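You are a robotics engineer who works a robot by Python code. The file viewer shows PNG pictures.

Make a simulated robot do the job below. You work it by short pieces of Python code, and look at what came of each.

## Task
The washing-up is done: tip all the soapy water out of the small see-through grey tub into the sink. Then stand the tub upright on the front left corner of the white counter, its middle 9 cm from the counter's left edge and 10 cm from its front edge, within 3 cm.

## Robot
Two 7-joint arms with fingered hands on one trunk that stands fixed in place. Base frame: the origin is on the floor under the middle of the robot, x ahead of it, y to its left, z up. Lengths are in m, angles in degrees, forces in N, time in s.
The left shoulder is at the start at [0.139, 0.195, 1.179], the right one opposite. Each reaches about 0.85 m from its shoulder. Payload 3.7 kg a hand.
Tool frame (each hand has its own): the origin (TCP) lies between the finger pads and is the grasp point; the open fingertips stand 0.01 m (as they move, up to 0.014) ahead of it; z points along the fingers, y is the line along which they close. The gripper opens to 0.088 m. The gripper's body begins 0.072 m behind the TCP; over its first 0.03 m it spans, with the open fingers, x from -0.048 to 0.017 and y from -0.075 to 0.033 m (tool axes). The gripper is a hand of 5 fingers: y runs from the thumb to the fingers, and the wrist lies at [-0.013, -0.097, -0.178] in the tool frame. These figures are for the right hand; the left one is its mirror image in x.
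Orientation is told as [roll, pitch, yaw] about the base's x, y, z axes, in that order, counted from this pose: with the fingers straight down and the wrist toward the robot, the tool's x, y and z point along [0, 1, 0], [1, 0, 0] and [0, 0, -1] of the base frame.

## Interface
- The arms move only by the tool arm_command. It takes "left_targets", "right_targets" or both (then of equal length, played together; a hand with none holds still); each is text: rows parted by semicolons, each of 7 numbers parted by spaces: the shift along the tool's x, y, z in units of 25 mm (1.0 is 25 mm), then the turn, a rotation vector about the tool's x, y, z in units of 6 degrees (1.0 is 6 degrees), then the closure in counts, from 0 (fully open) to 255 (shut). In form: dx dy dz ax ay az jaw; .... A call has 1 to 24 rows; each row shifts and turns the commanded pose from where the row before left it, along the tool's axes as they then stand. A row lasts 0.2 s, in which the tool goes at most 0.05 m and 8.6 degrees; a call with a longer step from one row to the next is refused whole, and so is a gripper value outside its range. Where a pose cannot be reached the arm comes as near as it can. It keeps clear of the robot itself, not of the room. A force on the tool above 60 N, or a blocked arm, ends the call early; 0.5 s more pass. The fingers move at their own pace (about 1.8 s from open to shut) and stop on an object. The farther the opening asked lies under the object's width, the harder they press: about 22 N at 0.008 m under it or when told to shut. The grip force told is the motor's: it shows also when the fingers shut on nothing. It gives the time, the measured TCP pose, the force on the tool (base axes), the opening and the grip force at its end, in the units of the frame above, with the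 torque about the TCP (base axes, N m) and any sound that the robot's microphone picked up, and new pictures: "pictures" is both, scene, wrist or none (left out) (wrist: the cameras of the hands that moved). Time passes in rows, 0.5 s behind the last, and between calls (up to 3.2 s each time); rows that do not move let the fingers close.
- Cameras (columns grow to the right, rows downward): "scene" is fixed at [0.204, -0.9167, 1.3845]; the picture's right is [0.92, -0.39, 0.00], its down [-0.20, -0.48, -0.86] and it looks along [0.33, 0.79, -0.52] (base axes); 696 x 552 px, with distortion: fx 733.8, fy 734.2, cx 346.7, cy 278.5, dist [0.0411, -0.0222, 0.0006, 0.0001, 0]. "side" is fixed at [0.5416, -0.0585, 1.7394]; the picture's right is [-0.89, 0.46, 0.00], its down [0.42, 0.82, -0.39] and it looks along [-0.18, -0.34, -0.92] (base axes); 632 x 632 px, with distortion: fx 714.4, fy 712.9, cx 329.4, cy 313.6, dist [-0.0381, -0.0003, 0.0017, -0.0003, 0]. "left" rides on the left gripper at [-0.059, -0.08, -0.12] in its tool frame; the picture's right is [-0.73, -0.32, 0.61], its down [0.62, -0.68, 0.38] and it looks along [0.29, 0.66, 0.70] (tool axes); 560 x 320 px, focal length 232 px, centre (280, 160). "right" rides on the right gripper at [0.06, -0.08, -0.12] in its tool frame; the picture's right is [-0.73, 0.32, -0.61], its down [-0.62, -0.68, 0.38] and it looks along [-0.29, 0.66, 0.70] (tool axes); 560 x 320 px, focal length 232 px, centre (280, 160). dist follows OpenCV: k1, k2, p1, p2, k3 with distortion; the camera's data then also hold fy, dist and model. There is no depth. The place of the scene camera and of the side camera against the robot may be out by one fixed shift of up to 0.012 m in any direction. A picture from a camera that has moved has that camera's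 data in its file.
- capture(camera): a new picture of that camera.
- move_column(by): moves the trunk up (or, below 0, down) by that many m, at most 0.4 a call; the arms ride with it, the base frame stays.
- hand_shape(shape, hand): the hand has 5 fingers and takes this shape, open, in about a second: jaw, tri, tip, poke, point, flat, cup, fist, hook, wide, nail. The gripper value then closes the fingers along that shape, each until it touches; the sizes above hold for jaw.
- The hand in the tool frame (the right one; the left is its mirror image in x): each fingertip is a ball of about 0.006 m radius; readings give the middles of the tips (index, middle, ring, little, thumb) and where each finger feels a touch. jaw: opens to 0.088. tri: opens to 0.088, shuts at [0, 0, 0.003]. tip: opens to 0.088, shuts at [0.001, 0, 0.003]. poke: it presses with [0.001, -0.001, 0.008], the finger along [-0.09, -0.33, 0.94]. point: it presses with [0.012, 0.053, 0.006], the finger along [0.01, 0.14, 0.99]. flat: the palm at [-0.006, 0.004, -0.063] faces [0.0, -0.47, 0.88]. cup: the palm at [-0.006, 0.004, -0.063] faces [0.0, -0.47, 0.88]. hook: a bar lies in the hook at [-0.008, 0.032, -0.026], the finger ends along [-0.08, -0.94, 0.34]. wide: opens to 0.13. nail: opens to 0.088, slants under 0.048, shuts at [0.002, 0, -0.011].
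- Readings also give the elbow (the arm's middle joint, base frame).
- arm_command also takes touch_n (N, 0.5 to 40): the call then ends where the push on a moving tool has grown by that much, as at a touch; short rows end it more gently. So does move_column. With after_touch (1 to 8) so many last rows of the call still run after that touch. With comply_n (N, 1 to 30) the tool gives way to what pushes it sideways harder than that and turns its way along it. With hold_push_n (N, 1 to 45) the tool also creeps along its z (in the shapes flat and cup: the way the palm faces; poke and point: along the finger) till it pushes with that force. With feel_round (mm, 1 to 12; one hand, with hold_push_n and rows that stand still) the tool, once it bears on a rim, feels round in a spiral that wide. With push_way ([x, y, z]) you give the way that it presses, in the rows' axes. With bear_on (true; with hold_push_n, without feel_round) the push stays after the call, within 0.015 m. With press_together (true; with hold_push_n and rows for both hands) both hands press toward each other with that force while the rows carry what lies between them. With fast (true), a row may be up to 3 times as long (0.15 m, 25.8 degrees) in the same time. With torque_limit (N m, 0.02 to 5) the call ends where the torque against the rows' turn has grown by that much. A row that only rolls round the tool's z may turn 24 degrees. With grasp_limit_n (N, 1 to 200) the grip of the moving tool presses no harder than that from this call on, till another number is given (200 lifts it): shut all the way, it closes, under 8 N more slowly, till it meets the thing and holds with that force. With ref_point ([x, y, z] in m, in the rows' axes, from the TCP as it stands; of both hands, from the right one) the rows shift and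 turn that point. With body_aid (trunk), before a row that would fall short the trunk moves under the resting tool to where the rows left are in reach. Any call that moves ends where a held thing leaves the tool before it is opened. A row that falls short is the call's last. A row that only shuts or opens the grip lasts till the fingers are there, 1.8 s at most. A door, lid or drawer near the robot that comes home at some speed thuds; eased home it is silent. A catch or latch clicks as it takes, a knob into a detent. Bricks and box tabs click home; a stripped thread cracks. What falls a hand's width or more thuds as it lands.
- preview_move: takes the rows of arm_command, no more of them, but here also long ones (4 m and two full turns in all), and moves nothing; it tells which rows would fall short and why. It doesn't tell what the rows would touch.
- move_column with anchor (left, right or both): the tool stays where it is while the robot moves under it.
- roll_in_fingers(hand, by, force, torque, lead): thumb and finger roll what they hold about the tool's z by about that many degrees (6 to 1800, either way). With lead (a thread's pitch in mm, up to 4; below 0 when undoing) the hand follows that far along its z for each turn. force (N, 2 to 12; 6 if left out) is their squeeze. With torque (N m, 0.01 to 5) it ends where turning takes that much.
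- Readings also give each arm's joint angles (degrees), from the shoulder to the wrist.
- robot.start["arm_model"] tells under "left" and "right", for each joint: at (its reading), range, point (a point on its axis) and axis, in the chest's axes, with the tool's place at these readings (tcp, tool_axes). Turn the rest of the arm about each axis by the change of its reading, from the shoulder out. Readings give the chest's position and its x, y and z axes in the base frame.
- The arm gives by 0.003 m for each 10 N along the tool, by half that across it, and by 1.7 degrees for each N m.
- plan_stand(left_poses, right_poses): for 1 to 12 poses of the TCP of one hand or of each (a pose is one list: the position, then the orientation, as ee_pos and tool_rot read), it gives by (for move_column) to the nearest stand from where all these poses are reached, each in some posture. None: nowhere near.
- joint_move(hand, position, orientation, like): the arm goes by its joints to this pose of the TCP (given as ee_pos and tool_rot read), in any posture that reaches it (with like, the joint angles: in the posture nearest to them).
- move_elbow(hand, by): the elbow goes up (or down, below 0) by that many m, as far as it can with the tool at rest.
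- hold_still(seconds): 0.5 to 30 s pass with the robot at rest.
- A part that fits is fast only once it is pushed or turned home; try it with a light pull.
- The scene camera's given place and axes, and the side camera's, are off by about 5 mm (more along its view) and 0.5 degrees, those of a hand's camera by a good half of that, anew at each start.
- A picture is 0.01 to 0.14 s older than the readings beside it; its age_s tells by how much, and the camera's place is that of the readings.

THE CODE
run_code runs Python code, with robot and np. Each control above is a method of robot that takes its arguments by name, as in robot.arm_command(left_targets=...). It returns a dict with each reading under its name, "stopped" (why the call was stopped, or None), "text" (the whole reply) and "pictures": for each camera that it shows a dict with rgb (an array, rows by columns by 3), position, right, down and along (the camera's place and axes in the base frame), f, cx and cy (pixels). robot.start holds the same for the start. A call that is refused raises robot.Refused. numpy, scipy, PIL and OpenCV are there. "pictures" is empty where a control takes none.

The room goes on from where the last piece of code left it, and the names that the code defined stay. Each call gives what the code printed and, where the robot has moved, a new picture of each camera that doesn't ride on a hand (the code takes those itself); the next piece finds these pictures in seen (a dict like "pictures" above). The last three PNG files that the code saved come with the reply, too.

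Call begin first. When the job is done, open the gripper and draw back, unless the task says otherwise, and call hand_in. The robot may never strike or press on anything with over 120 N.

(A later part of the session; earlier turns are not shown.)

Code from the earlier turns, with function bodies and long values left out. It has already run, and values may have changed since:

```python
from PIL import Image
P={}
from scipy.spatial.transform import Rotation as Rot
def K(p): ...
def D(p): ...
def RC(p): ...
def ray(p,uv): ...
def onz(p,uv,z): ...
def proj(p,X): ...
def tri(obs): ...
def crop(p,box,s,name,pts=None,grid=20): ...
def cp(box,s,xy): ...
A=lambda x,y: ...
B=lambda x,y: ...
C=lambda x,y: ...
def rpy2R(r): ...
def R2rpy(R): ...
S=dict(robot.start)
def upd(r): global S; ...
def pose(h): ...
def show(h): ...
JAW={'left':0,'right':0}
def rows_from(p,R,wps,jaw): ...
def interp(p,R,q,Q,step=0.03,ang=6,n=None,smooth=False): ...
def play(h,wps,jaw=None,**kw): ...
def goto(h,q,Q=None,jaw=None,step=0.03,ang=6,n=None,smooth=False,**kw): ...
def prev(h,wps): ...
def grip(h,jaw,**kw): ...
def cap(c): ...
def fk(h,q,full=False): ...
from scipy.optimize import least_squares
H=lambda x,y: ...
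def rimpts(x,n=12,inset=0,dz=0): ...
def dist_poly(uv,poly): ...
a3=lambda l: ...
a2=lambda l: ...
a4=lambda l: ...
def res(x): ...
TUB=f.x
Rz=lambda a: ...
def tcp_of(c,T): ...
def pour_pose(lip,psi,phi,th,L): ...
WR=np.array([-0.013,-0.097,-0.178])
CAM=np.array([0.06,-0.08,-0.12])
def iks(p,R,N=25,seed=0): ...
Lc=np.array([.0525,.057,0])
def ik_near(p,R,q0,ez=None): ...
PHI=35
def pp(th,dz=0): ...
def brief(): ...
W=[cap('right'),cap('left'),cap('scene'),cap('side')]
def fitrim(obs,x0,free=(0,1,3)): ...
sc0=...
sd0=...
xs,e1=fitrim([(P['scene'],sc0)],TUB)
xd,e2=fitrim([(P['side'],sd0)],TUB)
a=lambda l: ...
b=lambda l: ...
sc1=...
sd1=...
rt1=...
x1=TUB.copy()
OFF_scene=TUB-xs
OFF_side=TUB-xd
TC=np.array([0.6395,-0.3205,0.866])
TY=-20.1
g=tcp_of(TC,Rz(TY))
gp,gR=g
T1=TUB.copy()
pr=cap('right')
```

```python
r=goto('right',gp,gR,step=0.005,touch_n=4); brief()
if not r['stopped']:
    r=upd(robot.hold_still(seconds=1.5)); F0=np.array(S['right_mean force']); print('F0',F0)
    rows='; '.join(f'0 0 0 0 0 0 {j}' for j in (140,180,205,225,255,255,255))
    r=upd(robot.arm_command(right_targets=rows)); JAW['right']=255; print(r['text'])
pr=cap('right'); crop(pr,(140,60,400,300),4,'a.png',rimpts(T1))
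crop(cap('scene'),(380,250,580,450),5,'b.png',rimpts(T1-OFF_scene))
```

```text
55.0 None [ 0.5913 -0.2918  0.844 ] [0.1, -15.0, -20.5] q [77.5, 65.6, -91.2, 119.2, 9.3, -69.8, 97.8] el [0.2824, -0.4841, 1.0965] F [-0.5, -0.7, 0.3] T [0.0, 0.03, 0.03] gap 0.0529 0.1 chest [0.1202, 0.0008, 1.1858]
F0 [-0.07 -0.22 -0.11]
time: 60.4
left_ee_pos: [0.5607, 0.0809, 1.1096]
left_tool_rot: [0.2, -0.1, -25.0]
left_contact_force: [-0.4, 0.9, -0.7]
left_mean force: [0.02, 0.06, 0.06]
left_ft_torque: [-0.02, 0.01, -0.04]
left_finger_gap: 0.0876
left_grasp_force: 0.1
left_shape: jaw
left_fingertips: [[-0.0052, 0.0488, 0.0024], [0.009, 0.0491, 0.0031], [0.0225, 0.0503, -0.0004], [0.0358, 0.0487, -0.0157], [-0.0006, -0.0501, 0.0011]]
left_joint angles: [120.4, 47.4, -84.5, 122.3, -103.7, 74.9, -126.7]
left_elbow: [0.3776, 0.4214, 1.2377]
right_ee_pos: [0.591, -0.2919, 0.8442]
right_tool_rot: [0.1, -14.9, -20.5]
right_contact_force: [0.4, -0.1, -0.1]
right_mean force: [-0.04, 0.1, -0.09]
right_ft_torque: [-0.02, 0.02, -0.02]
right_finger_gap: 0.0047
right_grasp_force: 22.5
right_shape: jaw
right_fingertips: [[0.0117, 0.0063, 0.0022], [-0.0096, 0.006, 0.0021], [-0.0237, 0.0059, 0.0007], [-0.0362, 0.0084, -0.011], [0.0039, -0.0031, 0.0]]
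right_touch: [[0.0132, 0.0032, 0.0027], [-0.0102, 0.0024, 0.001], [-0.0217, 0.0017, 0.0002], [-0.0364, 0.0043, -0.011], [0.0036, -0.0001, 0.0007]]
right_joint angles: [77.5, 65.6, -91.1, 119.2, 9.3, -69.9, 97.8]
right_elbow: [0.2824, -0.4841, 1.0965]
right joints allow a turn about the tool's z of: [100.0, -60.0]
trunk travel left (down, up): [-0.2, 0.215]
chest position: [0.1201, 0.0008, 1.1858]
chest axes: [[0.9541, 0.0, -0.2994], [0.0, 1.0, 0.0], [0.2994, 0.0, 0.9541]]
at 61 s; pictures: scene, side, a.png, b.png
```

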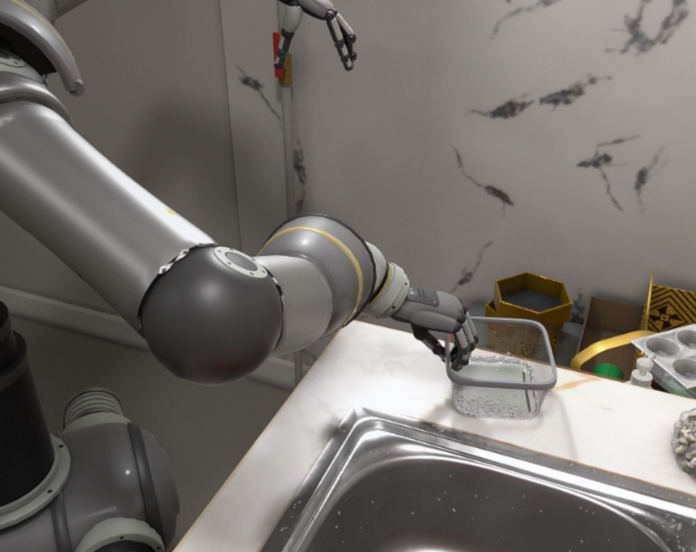

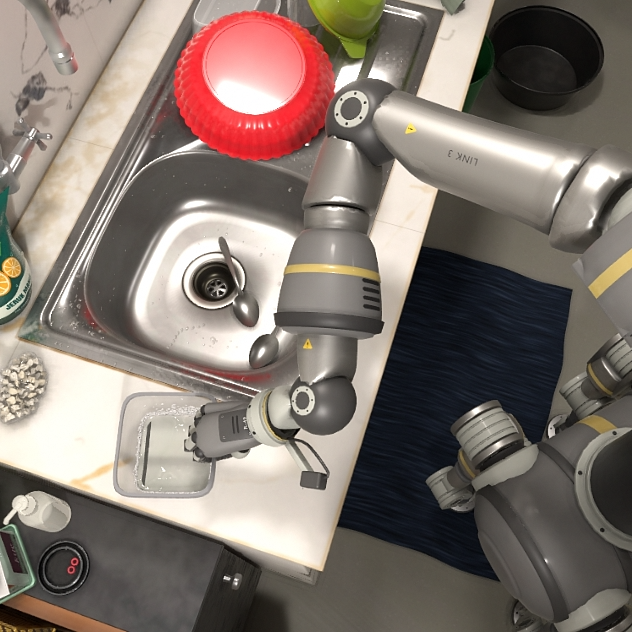

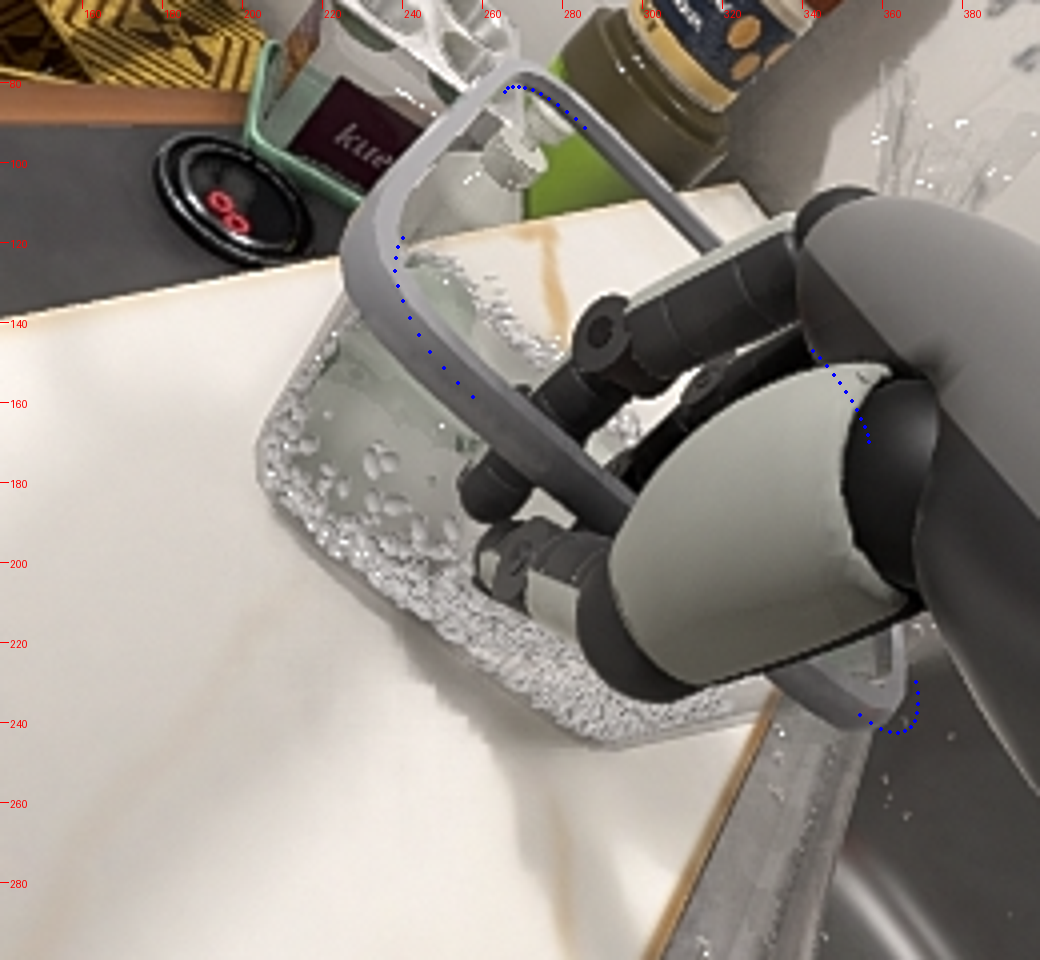

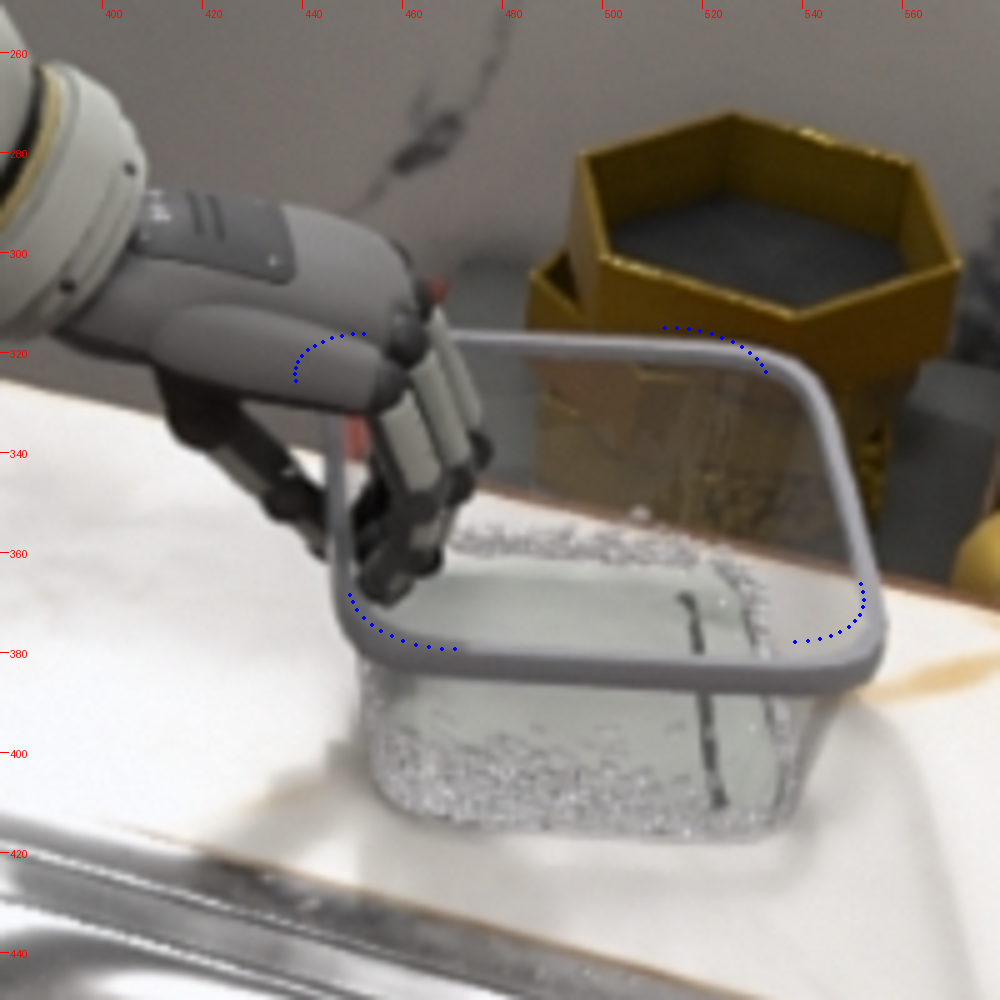

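```python
pr0=cap('right')
p,R=pose('right')
r=goto('right',p+[0,0,0.03],n=10,smooth=True); brief()
r=upd(robot.hold_still(seconds=2)); print(S['right_mean force'],S['right_ft_torque'],S['right_fingertips'],S.get('right_touch'))
pr=cap('right'); crop(pr,(140,60,400,300),4,'a.png')
ps=cap('scene');crop(ps,(380,230,580,430),5,'b.png')
```

```text
65.1 None [ 0.5925 -0.2935  0.874 ] [0.1, -15.3, -20.5] q [79.7, 67.4, -88.9, 122.3, 12.8, -71.8, 94.9] el [0.2782, -0.4908, 1.1084] F [-0.2, -0.6, -0.2] T [0.02, 0.07, 0.02] gap 0.0052 22.1 chest [0.1202, 0.0008, 1.1858]
[-0.11, -0.04, -0.64] [0.04, 0.04, 0.0] [[0.0031, 0.0077, 0.0035], [-0.009, 0.0065, 0.0026], [-0.0243, 0.005, 0.0006], [-0.0346, 0.0088, -0.0103], [0.0003, -0.0023, 0.0004]] [[0.0034, 0.0063, 0.0021], [-0.0084, 0.0038, 0.0011], [-0.0231, 0.0011, -0.0013], None, [-0.0009, 0.0025, 0.0006]]
at 67 s; pictures: scene, side, a.png, b.png
```

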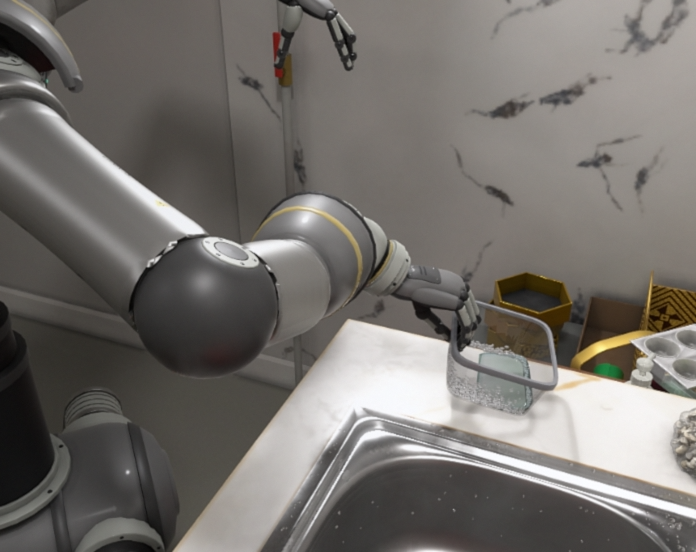

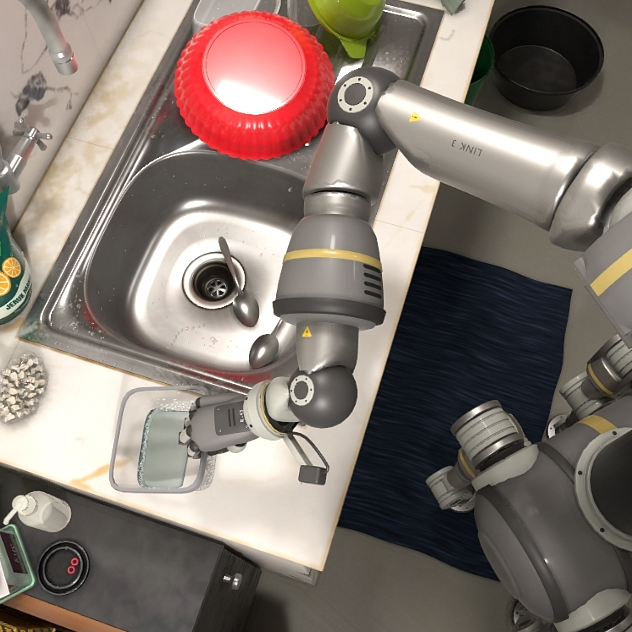

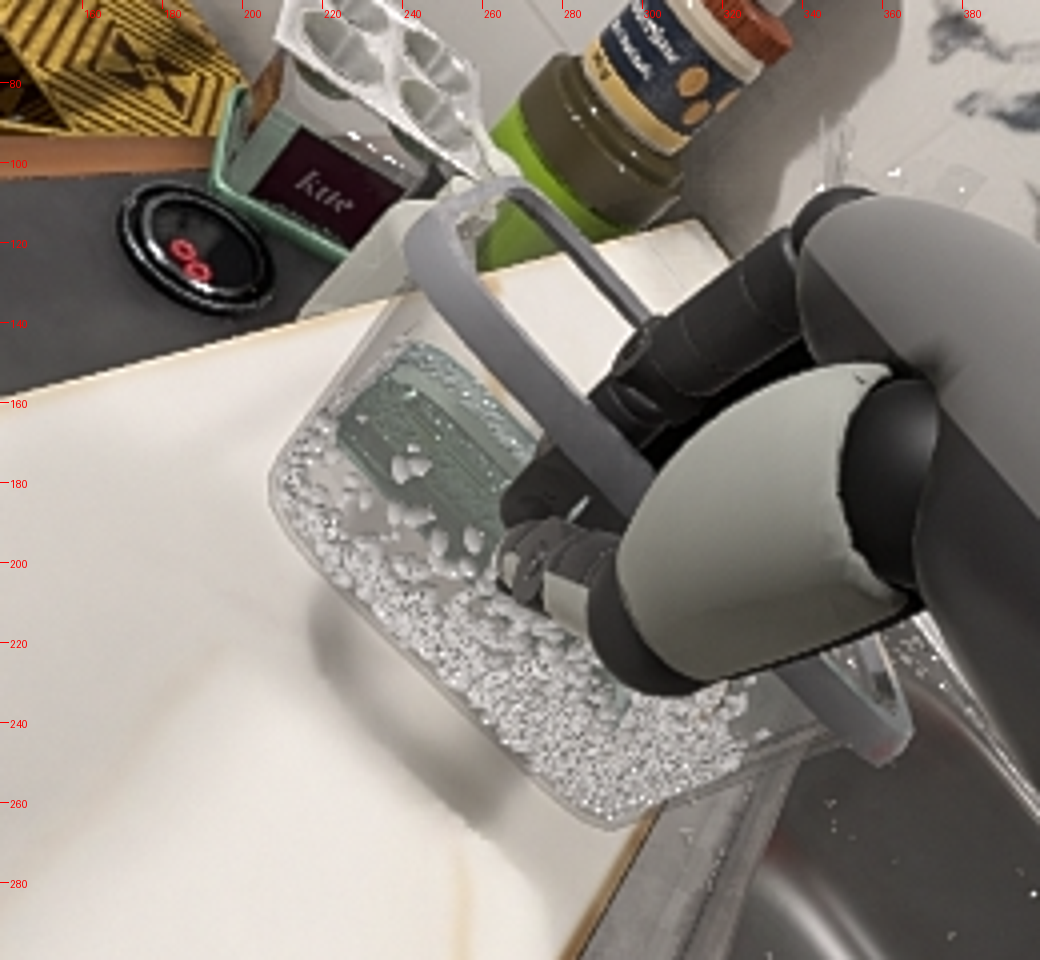

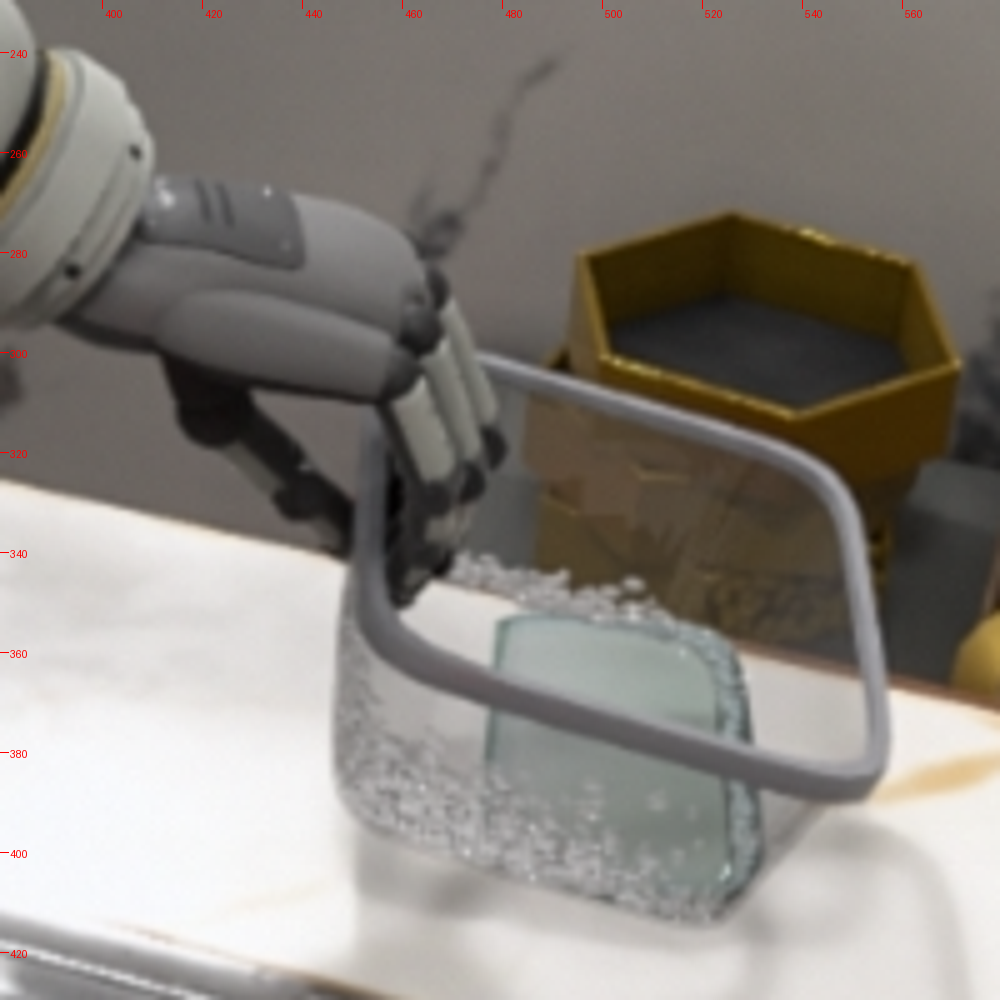

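```python
p,R=pose('right')
r=goto('right',p+[0,0,0.012],[0,-25,-20.5],n=10,smooth=True); brief()
r=upd(robot.hold_still(seconds=2)); print(S['right_mean force'],S['right_ft_torque'],S['right_fingertips'],S.get('right_touch'))
pr=cap('right'); crop(pr,(140,60,400,300),4,'a.png')
ps=cap('scene');crop(ps,(380,230,580,430),5,'b.png')
```

```text
69.3 None [ 0.5938 -0.2931  0.8837] [0.0, -24.8, -20.3] q [76.6, 67.6, -89.5, 125.1, -0.6, -75.4, 100.0] el [0.2693, -0.4891, 1.1023] F [-0.7, -0.2, -0.7] T [0.06, 0.05, -0.02] gap 0.0054 22.0 chest [0.1202, 0.0008, 1.1858]
[-0.03, -0.38, -0.98] [0.06, 0.05, 0.0] [[0.0046, 0.0075, 0.0037], [-0.0092, 0.0072, 0.0015], [-0.024, 0.0057, 0.0006], [-0.0353, 0.0083, -0.0108], [0.0003, -0.0023, 0.0004]] [[0.0052, 0.0038, 0.0021], [-0.0079, 0.0035, -0.0001], [-0.0226, 0.0003, -0.0004], [-0.0351, 0.0043, -0.0125], [-0.0004, 0.0005, 0.0013]]
at 71 s; pictures: scene, side, a.png, b.png
```

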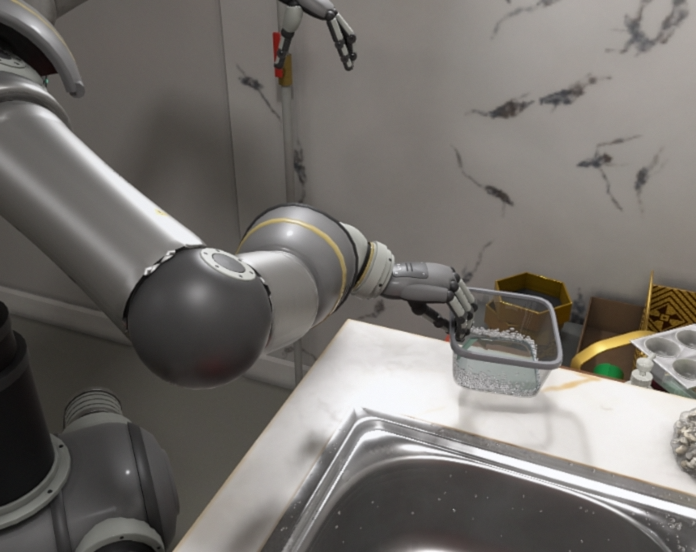

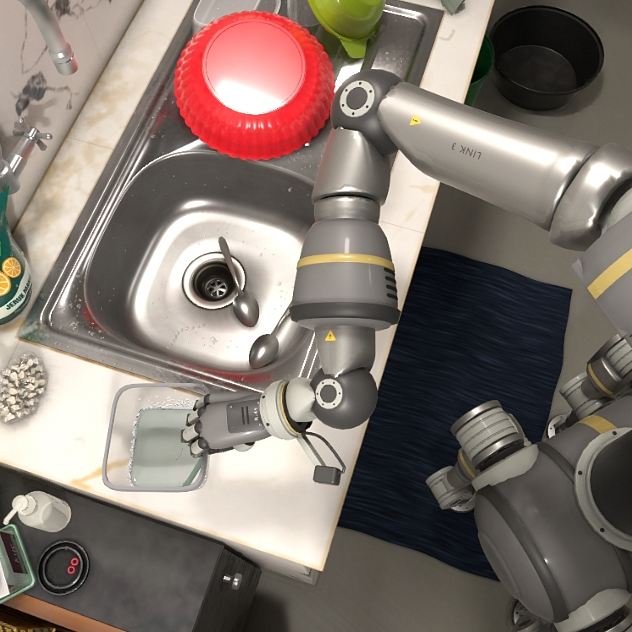

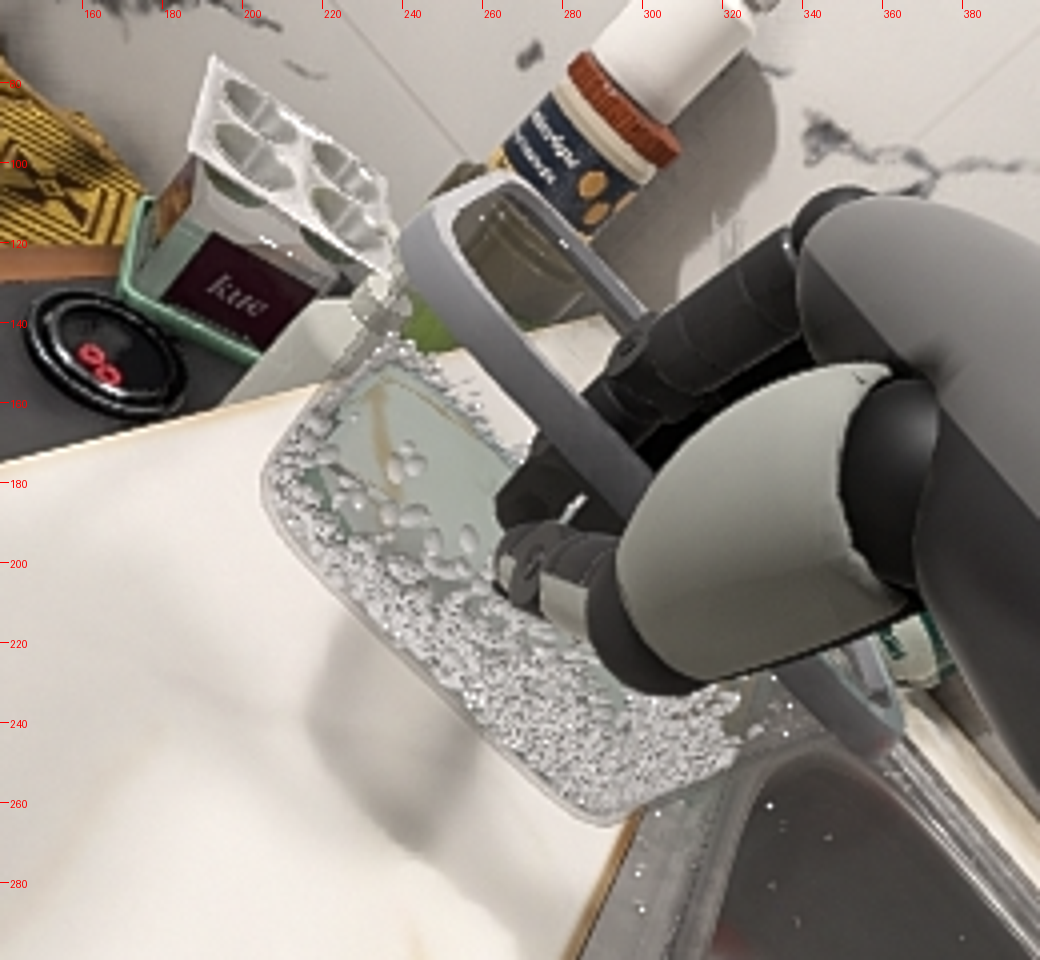

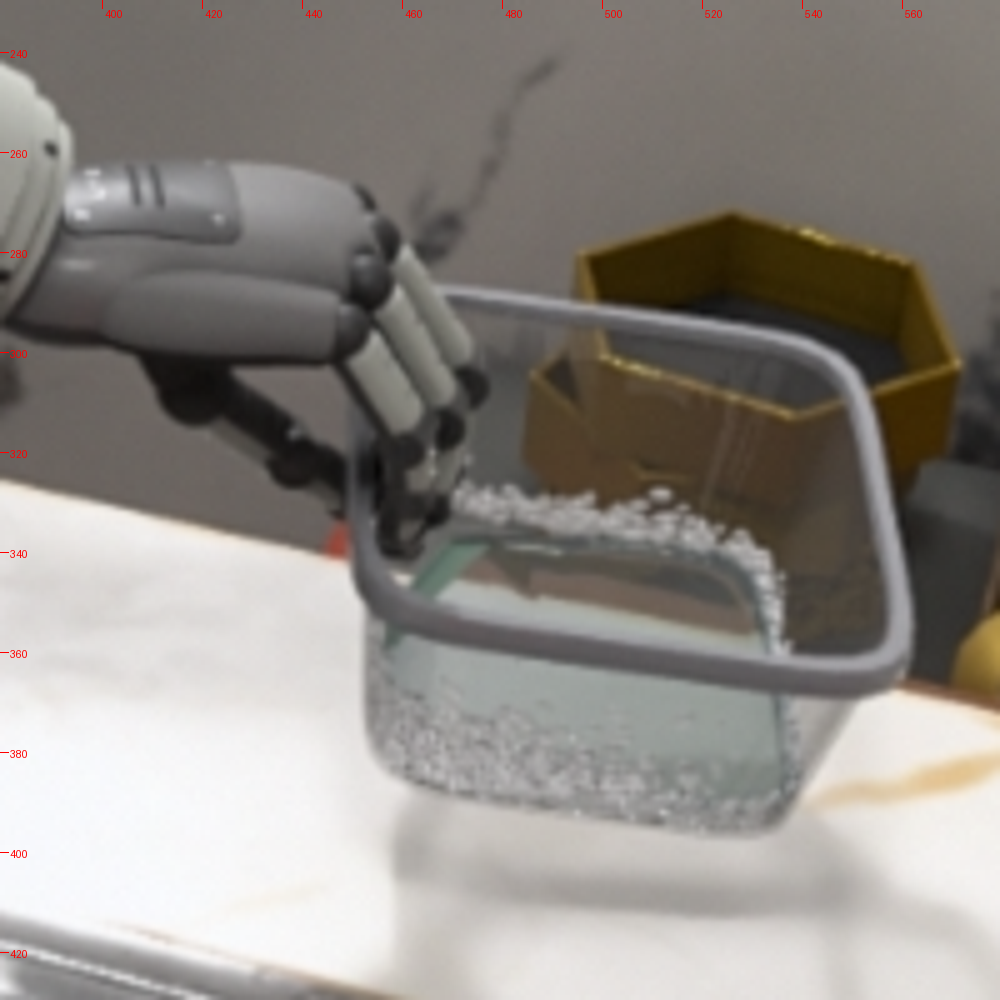

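```python
def corr(p,c):
    q=dict(p); q['position']=np.array(p['position'])+(OFF_scene if c=='scene' else OFF_side)[:3]; return q
RIM=rimpts([0,0,0,0,*TUB[4:]])
def fit6(obs,c0,T0):
    def r(v):
        X=(T0@Rot.from_rotvec(v[3:]).as_matrix()@RIM.T).T+c0+v[:3];out=[]
        for p,l in obs:
            poly=proj(p,X); out+=[dist_poly(np.array(u),poly) for u in l]
        return out
    f=least_squares(r,np.zeros(6),x_scale=[.01]*3+[.1]*3);return c0+f.x[:3],T0@Rot.from_rotvec(f.x[3:]).as_matrix(),np.std(f.fun)
sdp=cap('side'); crop(sdp,(80,360,280,520),5,'c.png')
```

```text
at 71 s; pictures: c.png
```

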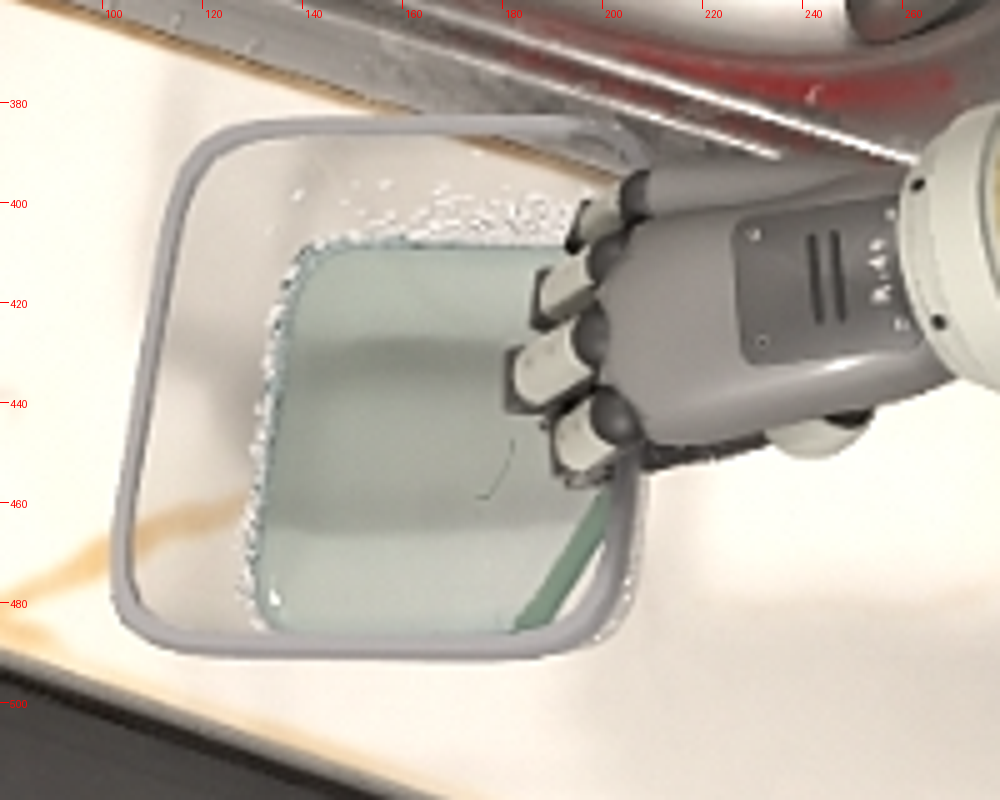

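```python
a=lambda l:[cp((380,230),5,q) for q in l]; b=lambda l:[cp((80,360),5,q) for q in l]
o=[(corr(ps,'scene'),a([(460,295),(600,312),(760,335),(830,360),(862,420),(890,550),(900,635),(860,675),(750,672),(560,645),(430,620),(375,590),(357,500)])),
   (corr(sdp,'side'),b([(570,128),(450,125),(300,126),(215,150),(180,200),(150,370),(122,560),(135,615),(200,642),(380,646),(540,643),(600,610),(622,520)]))]
c,T,e=fit6(o,TC+[0,0,0.03],Rz(-25)); print(c,Rot.from_matrix(T).as_euler('xyz',degrees=True),e)
p,R=pose('right'); G_p=T.T@(p-c); G_R=T.T@R; print(G_p,R2rpy(G_R))
for t in (0,20,35,50,70,90,105):
    p,R=pp(t); Tt=R@G_R.T; cc=p-Tt@G_p
    bot=(Tt@rimpts([0,0,0,0,*TUB[4:]],inset=0.012,dz=-0.064).T).T+cc
    print(t,p.round(3),R2rpy(R).round(0),'wrist',(p+R@WR).round(2),'cam',(p+R@CAM).round(2),'c',cc.round(3),'low',bot[bot[:,2].argmin()].round(3))
p,R=pose('right')
w=[(p+[0,0,0.04],R),pp(0)]+[pp(t) for t in (20,35,50,70,90,105)]
print(prev('right',w)['text'])
```

```text
[ 0.64247114 -0.33215981  0.9028833 ] [  3.62456476   3.5488865  -29.10179092] 0.6709570034651544
[-0.06018608  0.00912707 -0.02347661] [ -4.66285192 -27.77415341  10.984365  ]
0 [ 0.401 -0.518  0.907] [ -5. -28.   1.] wrist [ 0.23 -0.52  1.02] cam [ 0.28 -0.45  0.97] c [ 0.458 -0.537  0.93 ] low [ 0.509 -0.515  0.866]
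20 [ 0.392 -0.562  0.912] [-19. -13.  12.] wrist [ 0.25 -0.54  1.06] cam [ 0.28 -0.49  0.99] c [ 0.455 -0.571  0.925] low [ 0.479 -0.546  0.844]
35 [ 0.39  -0.589  0.915] [-28.  -1.  17.] wrist [ 0.27 -0.55  1.08] cam [ 0.28 -0.51  0.99] c [ 0.455 -0.591  0.919] low [ 0.465 -0.582  0.832]
50 [ 0.402 -0.591  0.927] [-37.  11.  23.] wrist [ 0.3  -0.53  1.09] cam [ 0.29 -0.51  1.  ] c [ 0.466 -0.586  0.921] low [ 0.464 -0.597  0.834]
70 [ 0.417 -0.583  0.935] [-51.  26.  27.] wrist [ 0.33 -0.48  1.09] cam [ 0.31 -0.49  1.  ] c [ 0.479 -0.572  0.917] low [ 0.469 -0.611  0.839]
90 [ 0.428 -0.558  0.949] [-69.  40.  20.] wrist [ 0.35 -0.42  1.07] cam [ 0.32 -0.46  0.99] c [ 0.487 -0.552  0.922] low [ 0.471 -0.614  0.862]
105 [ 0.434 -0.536  0.951] [-87.  47.  10.] wrist [ 0.36 -0.37  1.04] cam [ 0.32 -0.43  0.97] c [ 0.491 -0.535  0.919] low [ 0.474 -0.611  0.878]
every row is in reach
right fingertips at the last pose, as now bent (base frame): [[0.435, -0.538, 0.944], [0.444, -0.536, 0.954], [0.454, -0.534, 0.965], [0.462, -0.523, 0.971], [0.431, -0.536, 0.955]]
at 71 s; pictures: scene, side
```

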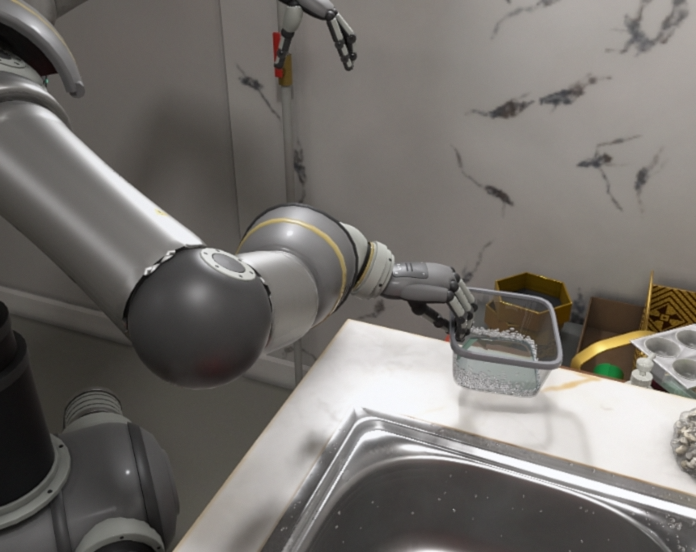

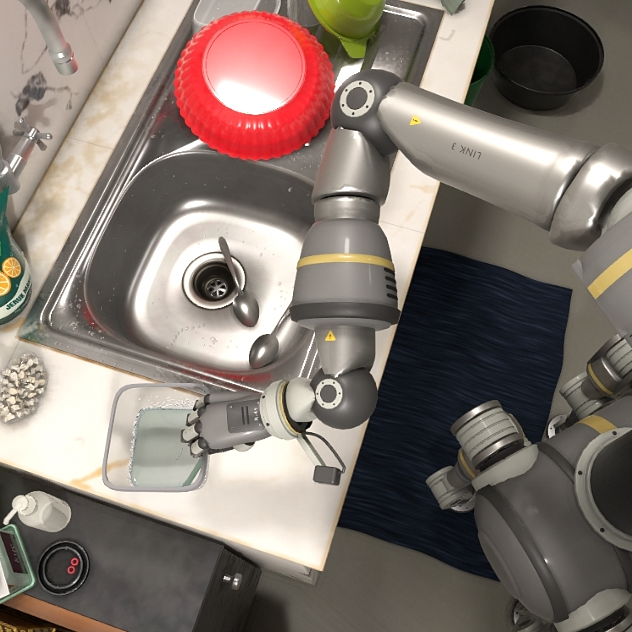

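```python
def pp(th,dz=0):
    lx=np.interp(th,[0,35,120],[0.535,0.505,0.495]); ly=np.interp(th,[0,35,120],[-0.505,-0.545,-0.56]); lz=np.interp(th,[0,35,70,120],[0.93,0.875,0.84,0.84])
    psi=np.interp(th,[0,35,70,120],[-20,-9,7,16])
    return pour_pose([lx,ly,lz+dz],psi,PHI,th,Lc)
p,R=pose('right')
r=goto('right',p+[0,0,0.025],n=6,smooth=True); brief()
r=goto('right',*pp(0),n=24,smooth=True); brief()
r=upd(robot.hold_still(seconds=1.5)); print(S['right_mean force'],S['right_ft_torque'],S['right_fingertips'],S.get('right_touch'))
pr=cap('right'); crop(pr,(140,60,400,300),4,'a.png')
```

```text
72.8 None [ 0.5949 -0.2932  0.9097] [0.0, -24.9, -20.3] q [81.0, 69.2, -89.6, 128.0, 3.3, -76.7, 98.0] el [0.2698, -0.497, 1.1114] F [0.2, 0.3, -0.1] T [0.02, 0.03, 0.02] gap 0.0055 22.2 chest [0.1205, -0.0004, 1.1854]
77.9 None [ 0.4095 -0.5104  0.9065] [-4.8, -27.8, -9.4] q [80.6, 118.1, -108.7, 126.4, -46.1, -27.1, 128.9] el [0.0179, -0.5019, 1.2317] F [0.4, 0.2, -1.6] T [0.02, 0.05, 0.0] gap 0.0053 22.6 chest [0.1203, -0.0005, 1.1856]
[-0.15, -0.06, -0.87] [0.0, 0.04, -0.02] [[0.0067, 0.0082, 0.0023], [-0.009, 0.0061, 0.002], [-0.0232, 0.0052, 0.0003], [-0.0358, 0.0063, -0.0108], [0.0016, -0.0028, -0.0001]] [[0.0062, 0.005, 0.0014], [-0.0079, 0.0027, -0.0004], [-0.0224, 0.0012, -0.0003], [-0.0358, 0.0018, -0.0112], [-0.0004, 0.0007, 0.0018]]
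at 79 s; pictures: scene, side, a.png
```

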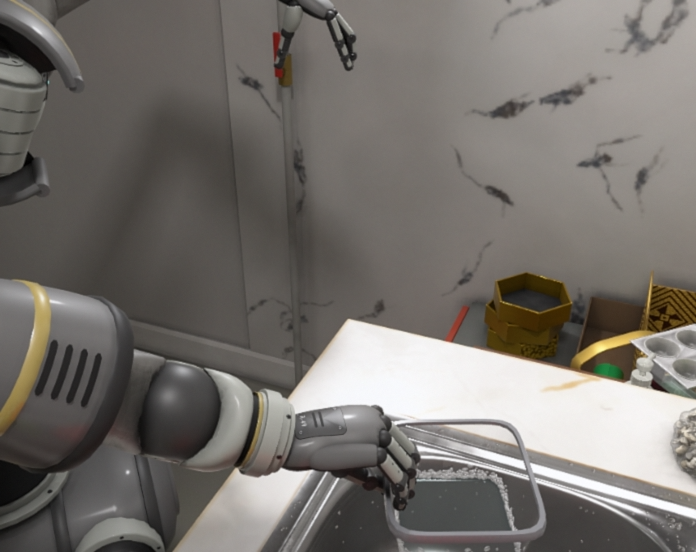

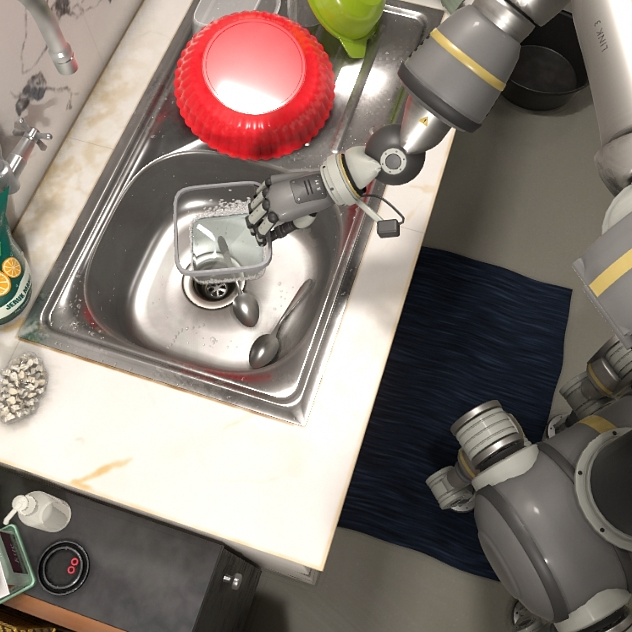

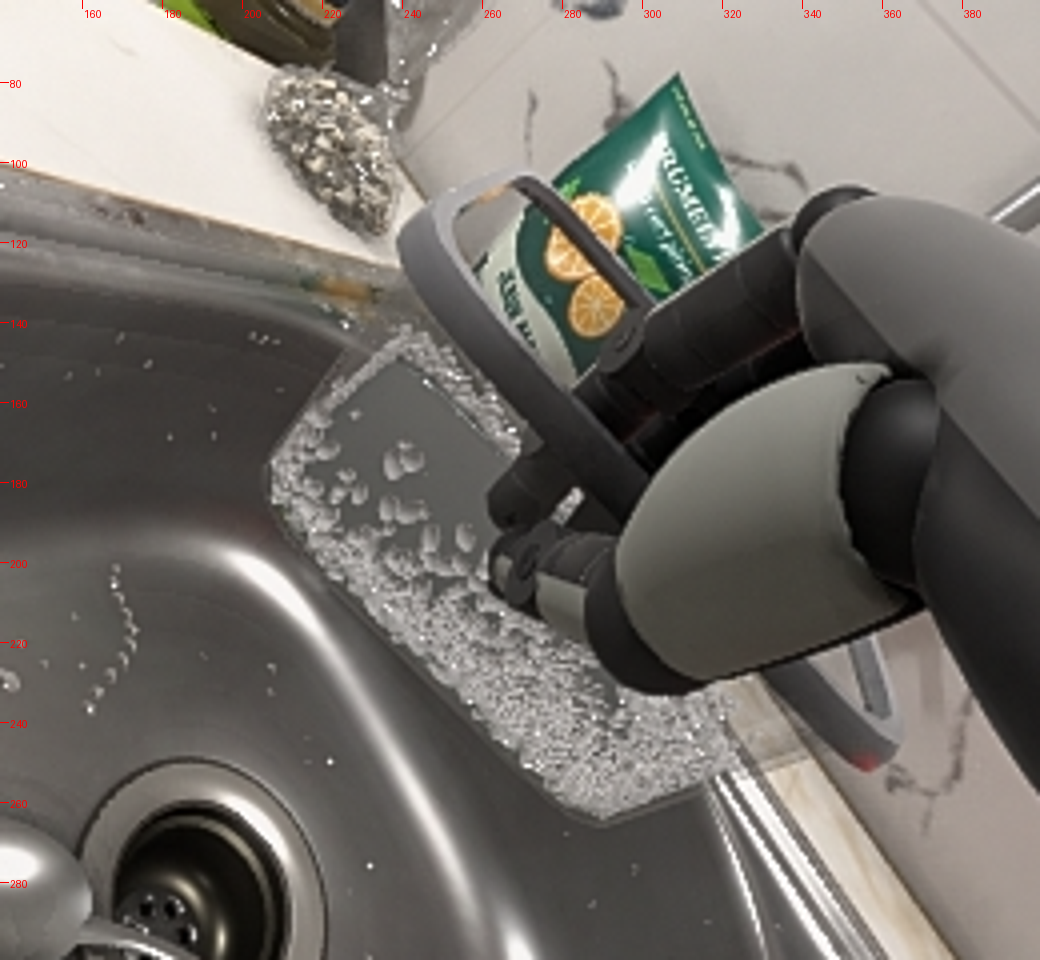

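```python
r=play('right',[pp(t) for t in np.linspace(0,35,15)[1:]]); brief()
pa=cap('right'); crop(pa,(140,60,400,300),3,'a.png')
if not r['stopped']:
    r=play('right',[pp(t) for t in np.linspace(35,60,17)[1:]]); brief()
print(S['right_fingertips'],S.get('right_touch'))
pr=cap('right'); crop(pr,(140,0,400,300),3,'b.png')
crop(cap('side'),(120,150,340,370),4,'c.png')
```

```text
82.7 None [ 0.3917 -0.5711  0.9172] [-28.1, -0.9, 8.3] q [33.8, 122.8, -69.2, 122.2, -17.5, -20.2, 95.6] el [0.1049, -0.4892, 1.3313] F [0.4, -1.3, 0.2] T [0.0, 0.03, -0.04] gap 0.0051 21.9 chest [0.1201, -0.0005, 1.1856]
87.0 None [ 0.4062 -0.5765  0.928 ] [-44.1, 18.5, 16.9] q [2.6, 132.4, -47.2, 124.3, -4.3, -30.0, 78.5] el [0.2143, -0.4577, 1.3736] F [0.8, -0.7, -1.2] T [0.02, 0.05, -0.02] gap 0.0052 22.2 chest [0.1201, -0.0005, 1.1856]
[[0.0037, 0.0076, 0.0021], [-0.009, 0.0061, 0.002], [-0.0236, 0.0052, 0.0012], [-0.0358, 0.0054, -0.0098], [-0.0007, -0.0025, 0.0009]] [[0.0035, 0.004, 0.0021], [-0.0082, 0.0031, 0.0009], [-0.0223, 0.0013, -0.0014], [-0.0367, 0.0016, -0.0108], [-0.0003, 0.0003, 0.0013]]
at 88 s; pictures: scene, side, a.png, b.png, c.png
```

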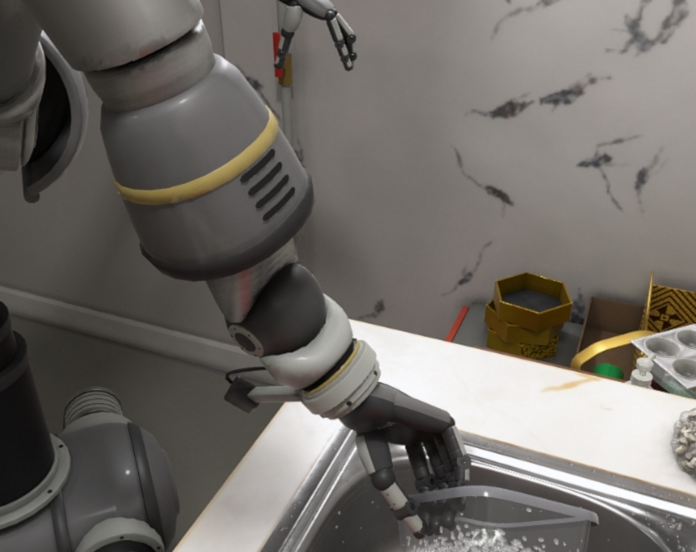

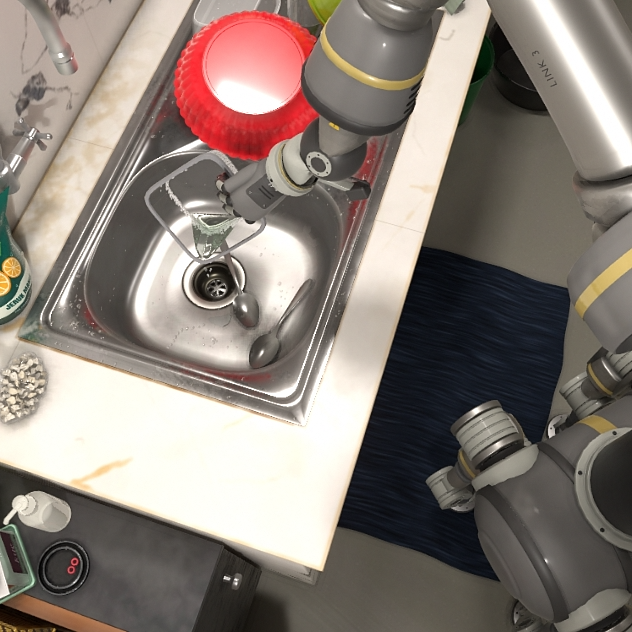

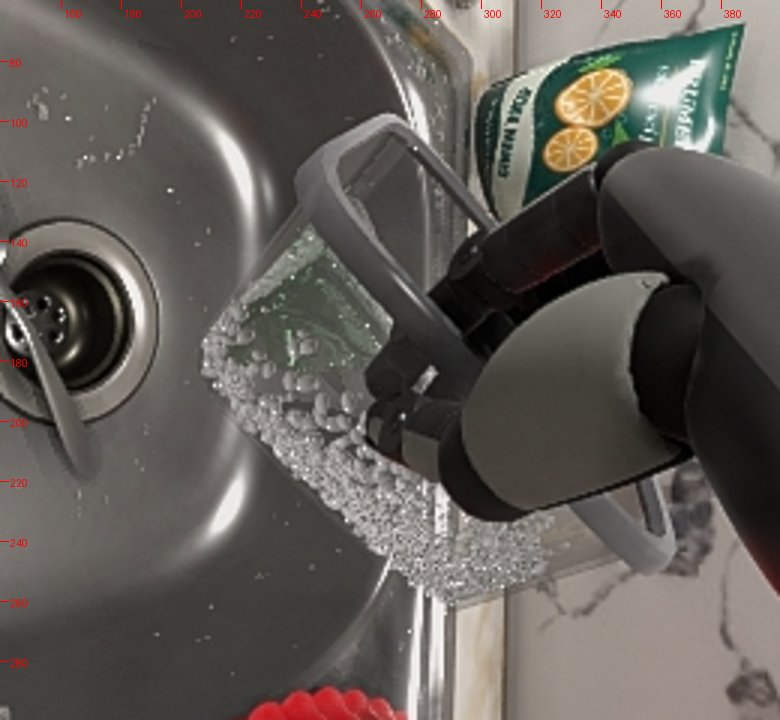

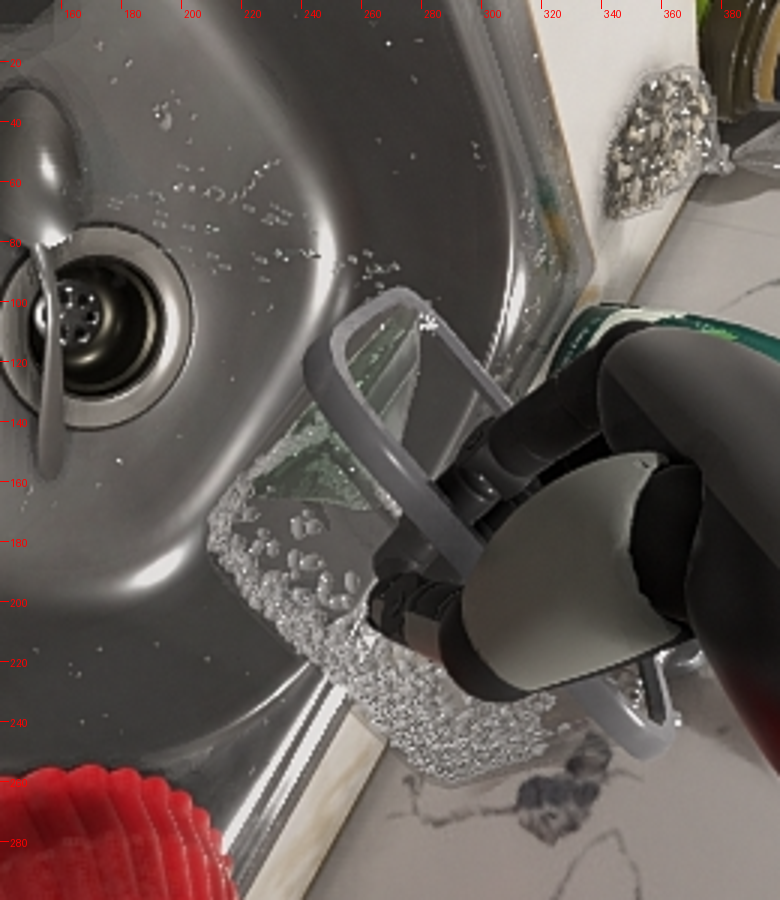

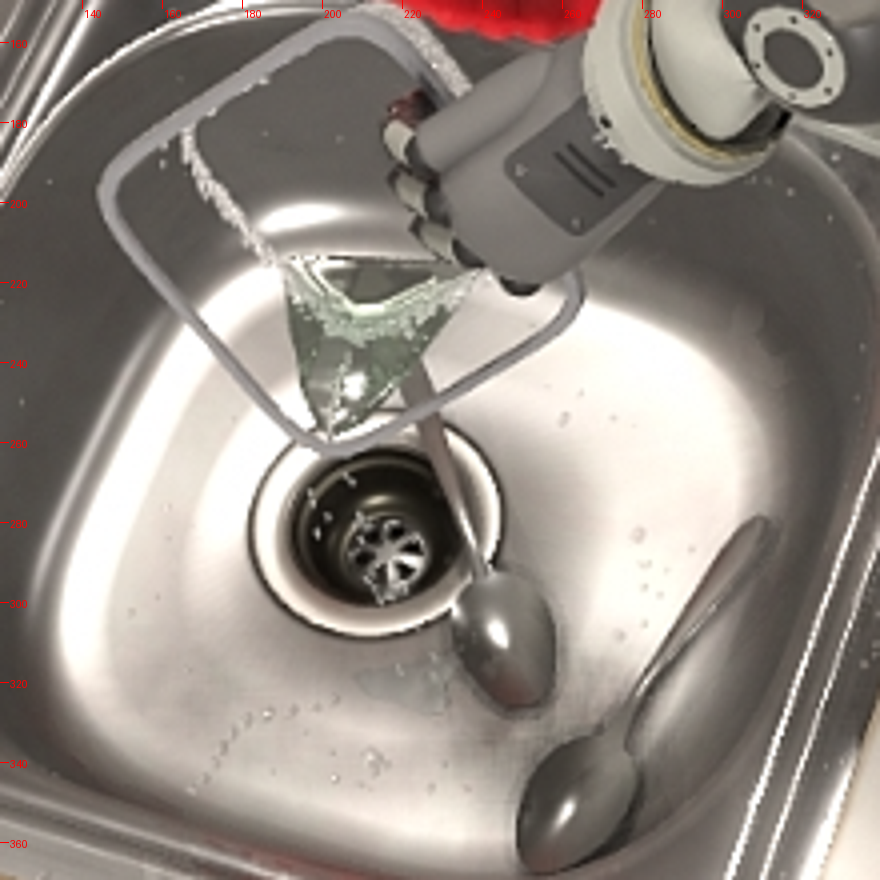

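```python
r=play('right',[pp(t) for t in np.linspace(60,85,23)[1:]]); brief()
crop(cap('side'),(120,150,340,370),4,'a.png')
if not r['stopped']:
    r=play('right',[pp(t) for t in np.linspace(85,112,15)[1:]]); brief()
r=upd(robot.hold_still(seconds=5)); print(S['right_mean force'],S['right_ft_torque'],S['right_fingertips'],S.get('right_touch'))
pr=cap('right'); crop(pr,(140,0,400,300),3,'b.png')
crop(cap('side'),(120,150,340,370),4,'c.png')
```

```text
96.0 None [ 0.4274 -0.5549  0.9411] [-64.3, 36.4, 14.4] q [-9.2, 132.6, -29.9, 129.1, 19.0, -53.4, 44.5] el [0.2591, -0.4483, 1.3571] F [-0.7, -0.1, -0.3] T [0.04, -0.01, 0.0] gap 0.0031 22.1 chest [0.1206, 0.0003, 1.1856]
99.9 None [ 0.4394 -0.5185  0.9455] [-96.3, 50.0, -2.9] q [-32.6, 131.7, -7.1, 129.7, 25.2, -85.7, 27.4] el [0.3228, -0.446, 1.2987] F [-0.3, 0.2, -0.4] T [0.02, 0.02, 0.0] gap 0.0031 21.9 chest [0.1187, 0.0003, 1.1867]
[0.02, -0.05, -0.33] [0.0, -0.02, 0.01] [[0.006, 0.0072, 0.003], [-0.009, 0.0061, 0.002], [-0.0236, 0.0052, 0.0012], [-0.0361, 0.0044, -0.0109], [0.0011, -0.0043, 0.0007]] [[0.0059, 0.0045, 0.0032], [-0.0087, 0.002, 0.0017], [-0.0228, 0.0007, -0.0002], [-0.037, -0.0011, -0.0106], [-0.0002, 0.0001, 0.0011]]
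at 105 s; pictures: scene, side, a.png, b.png, c.png
```

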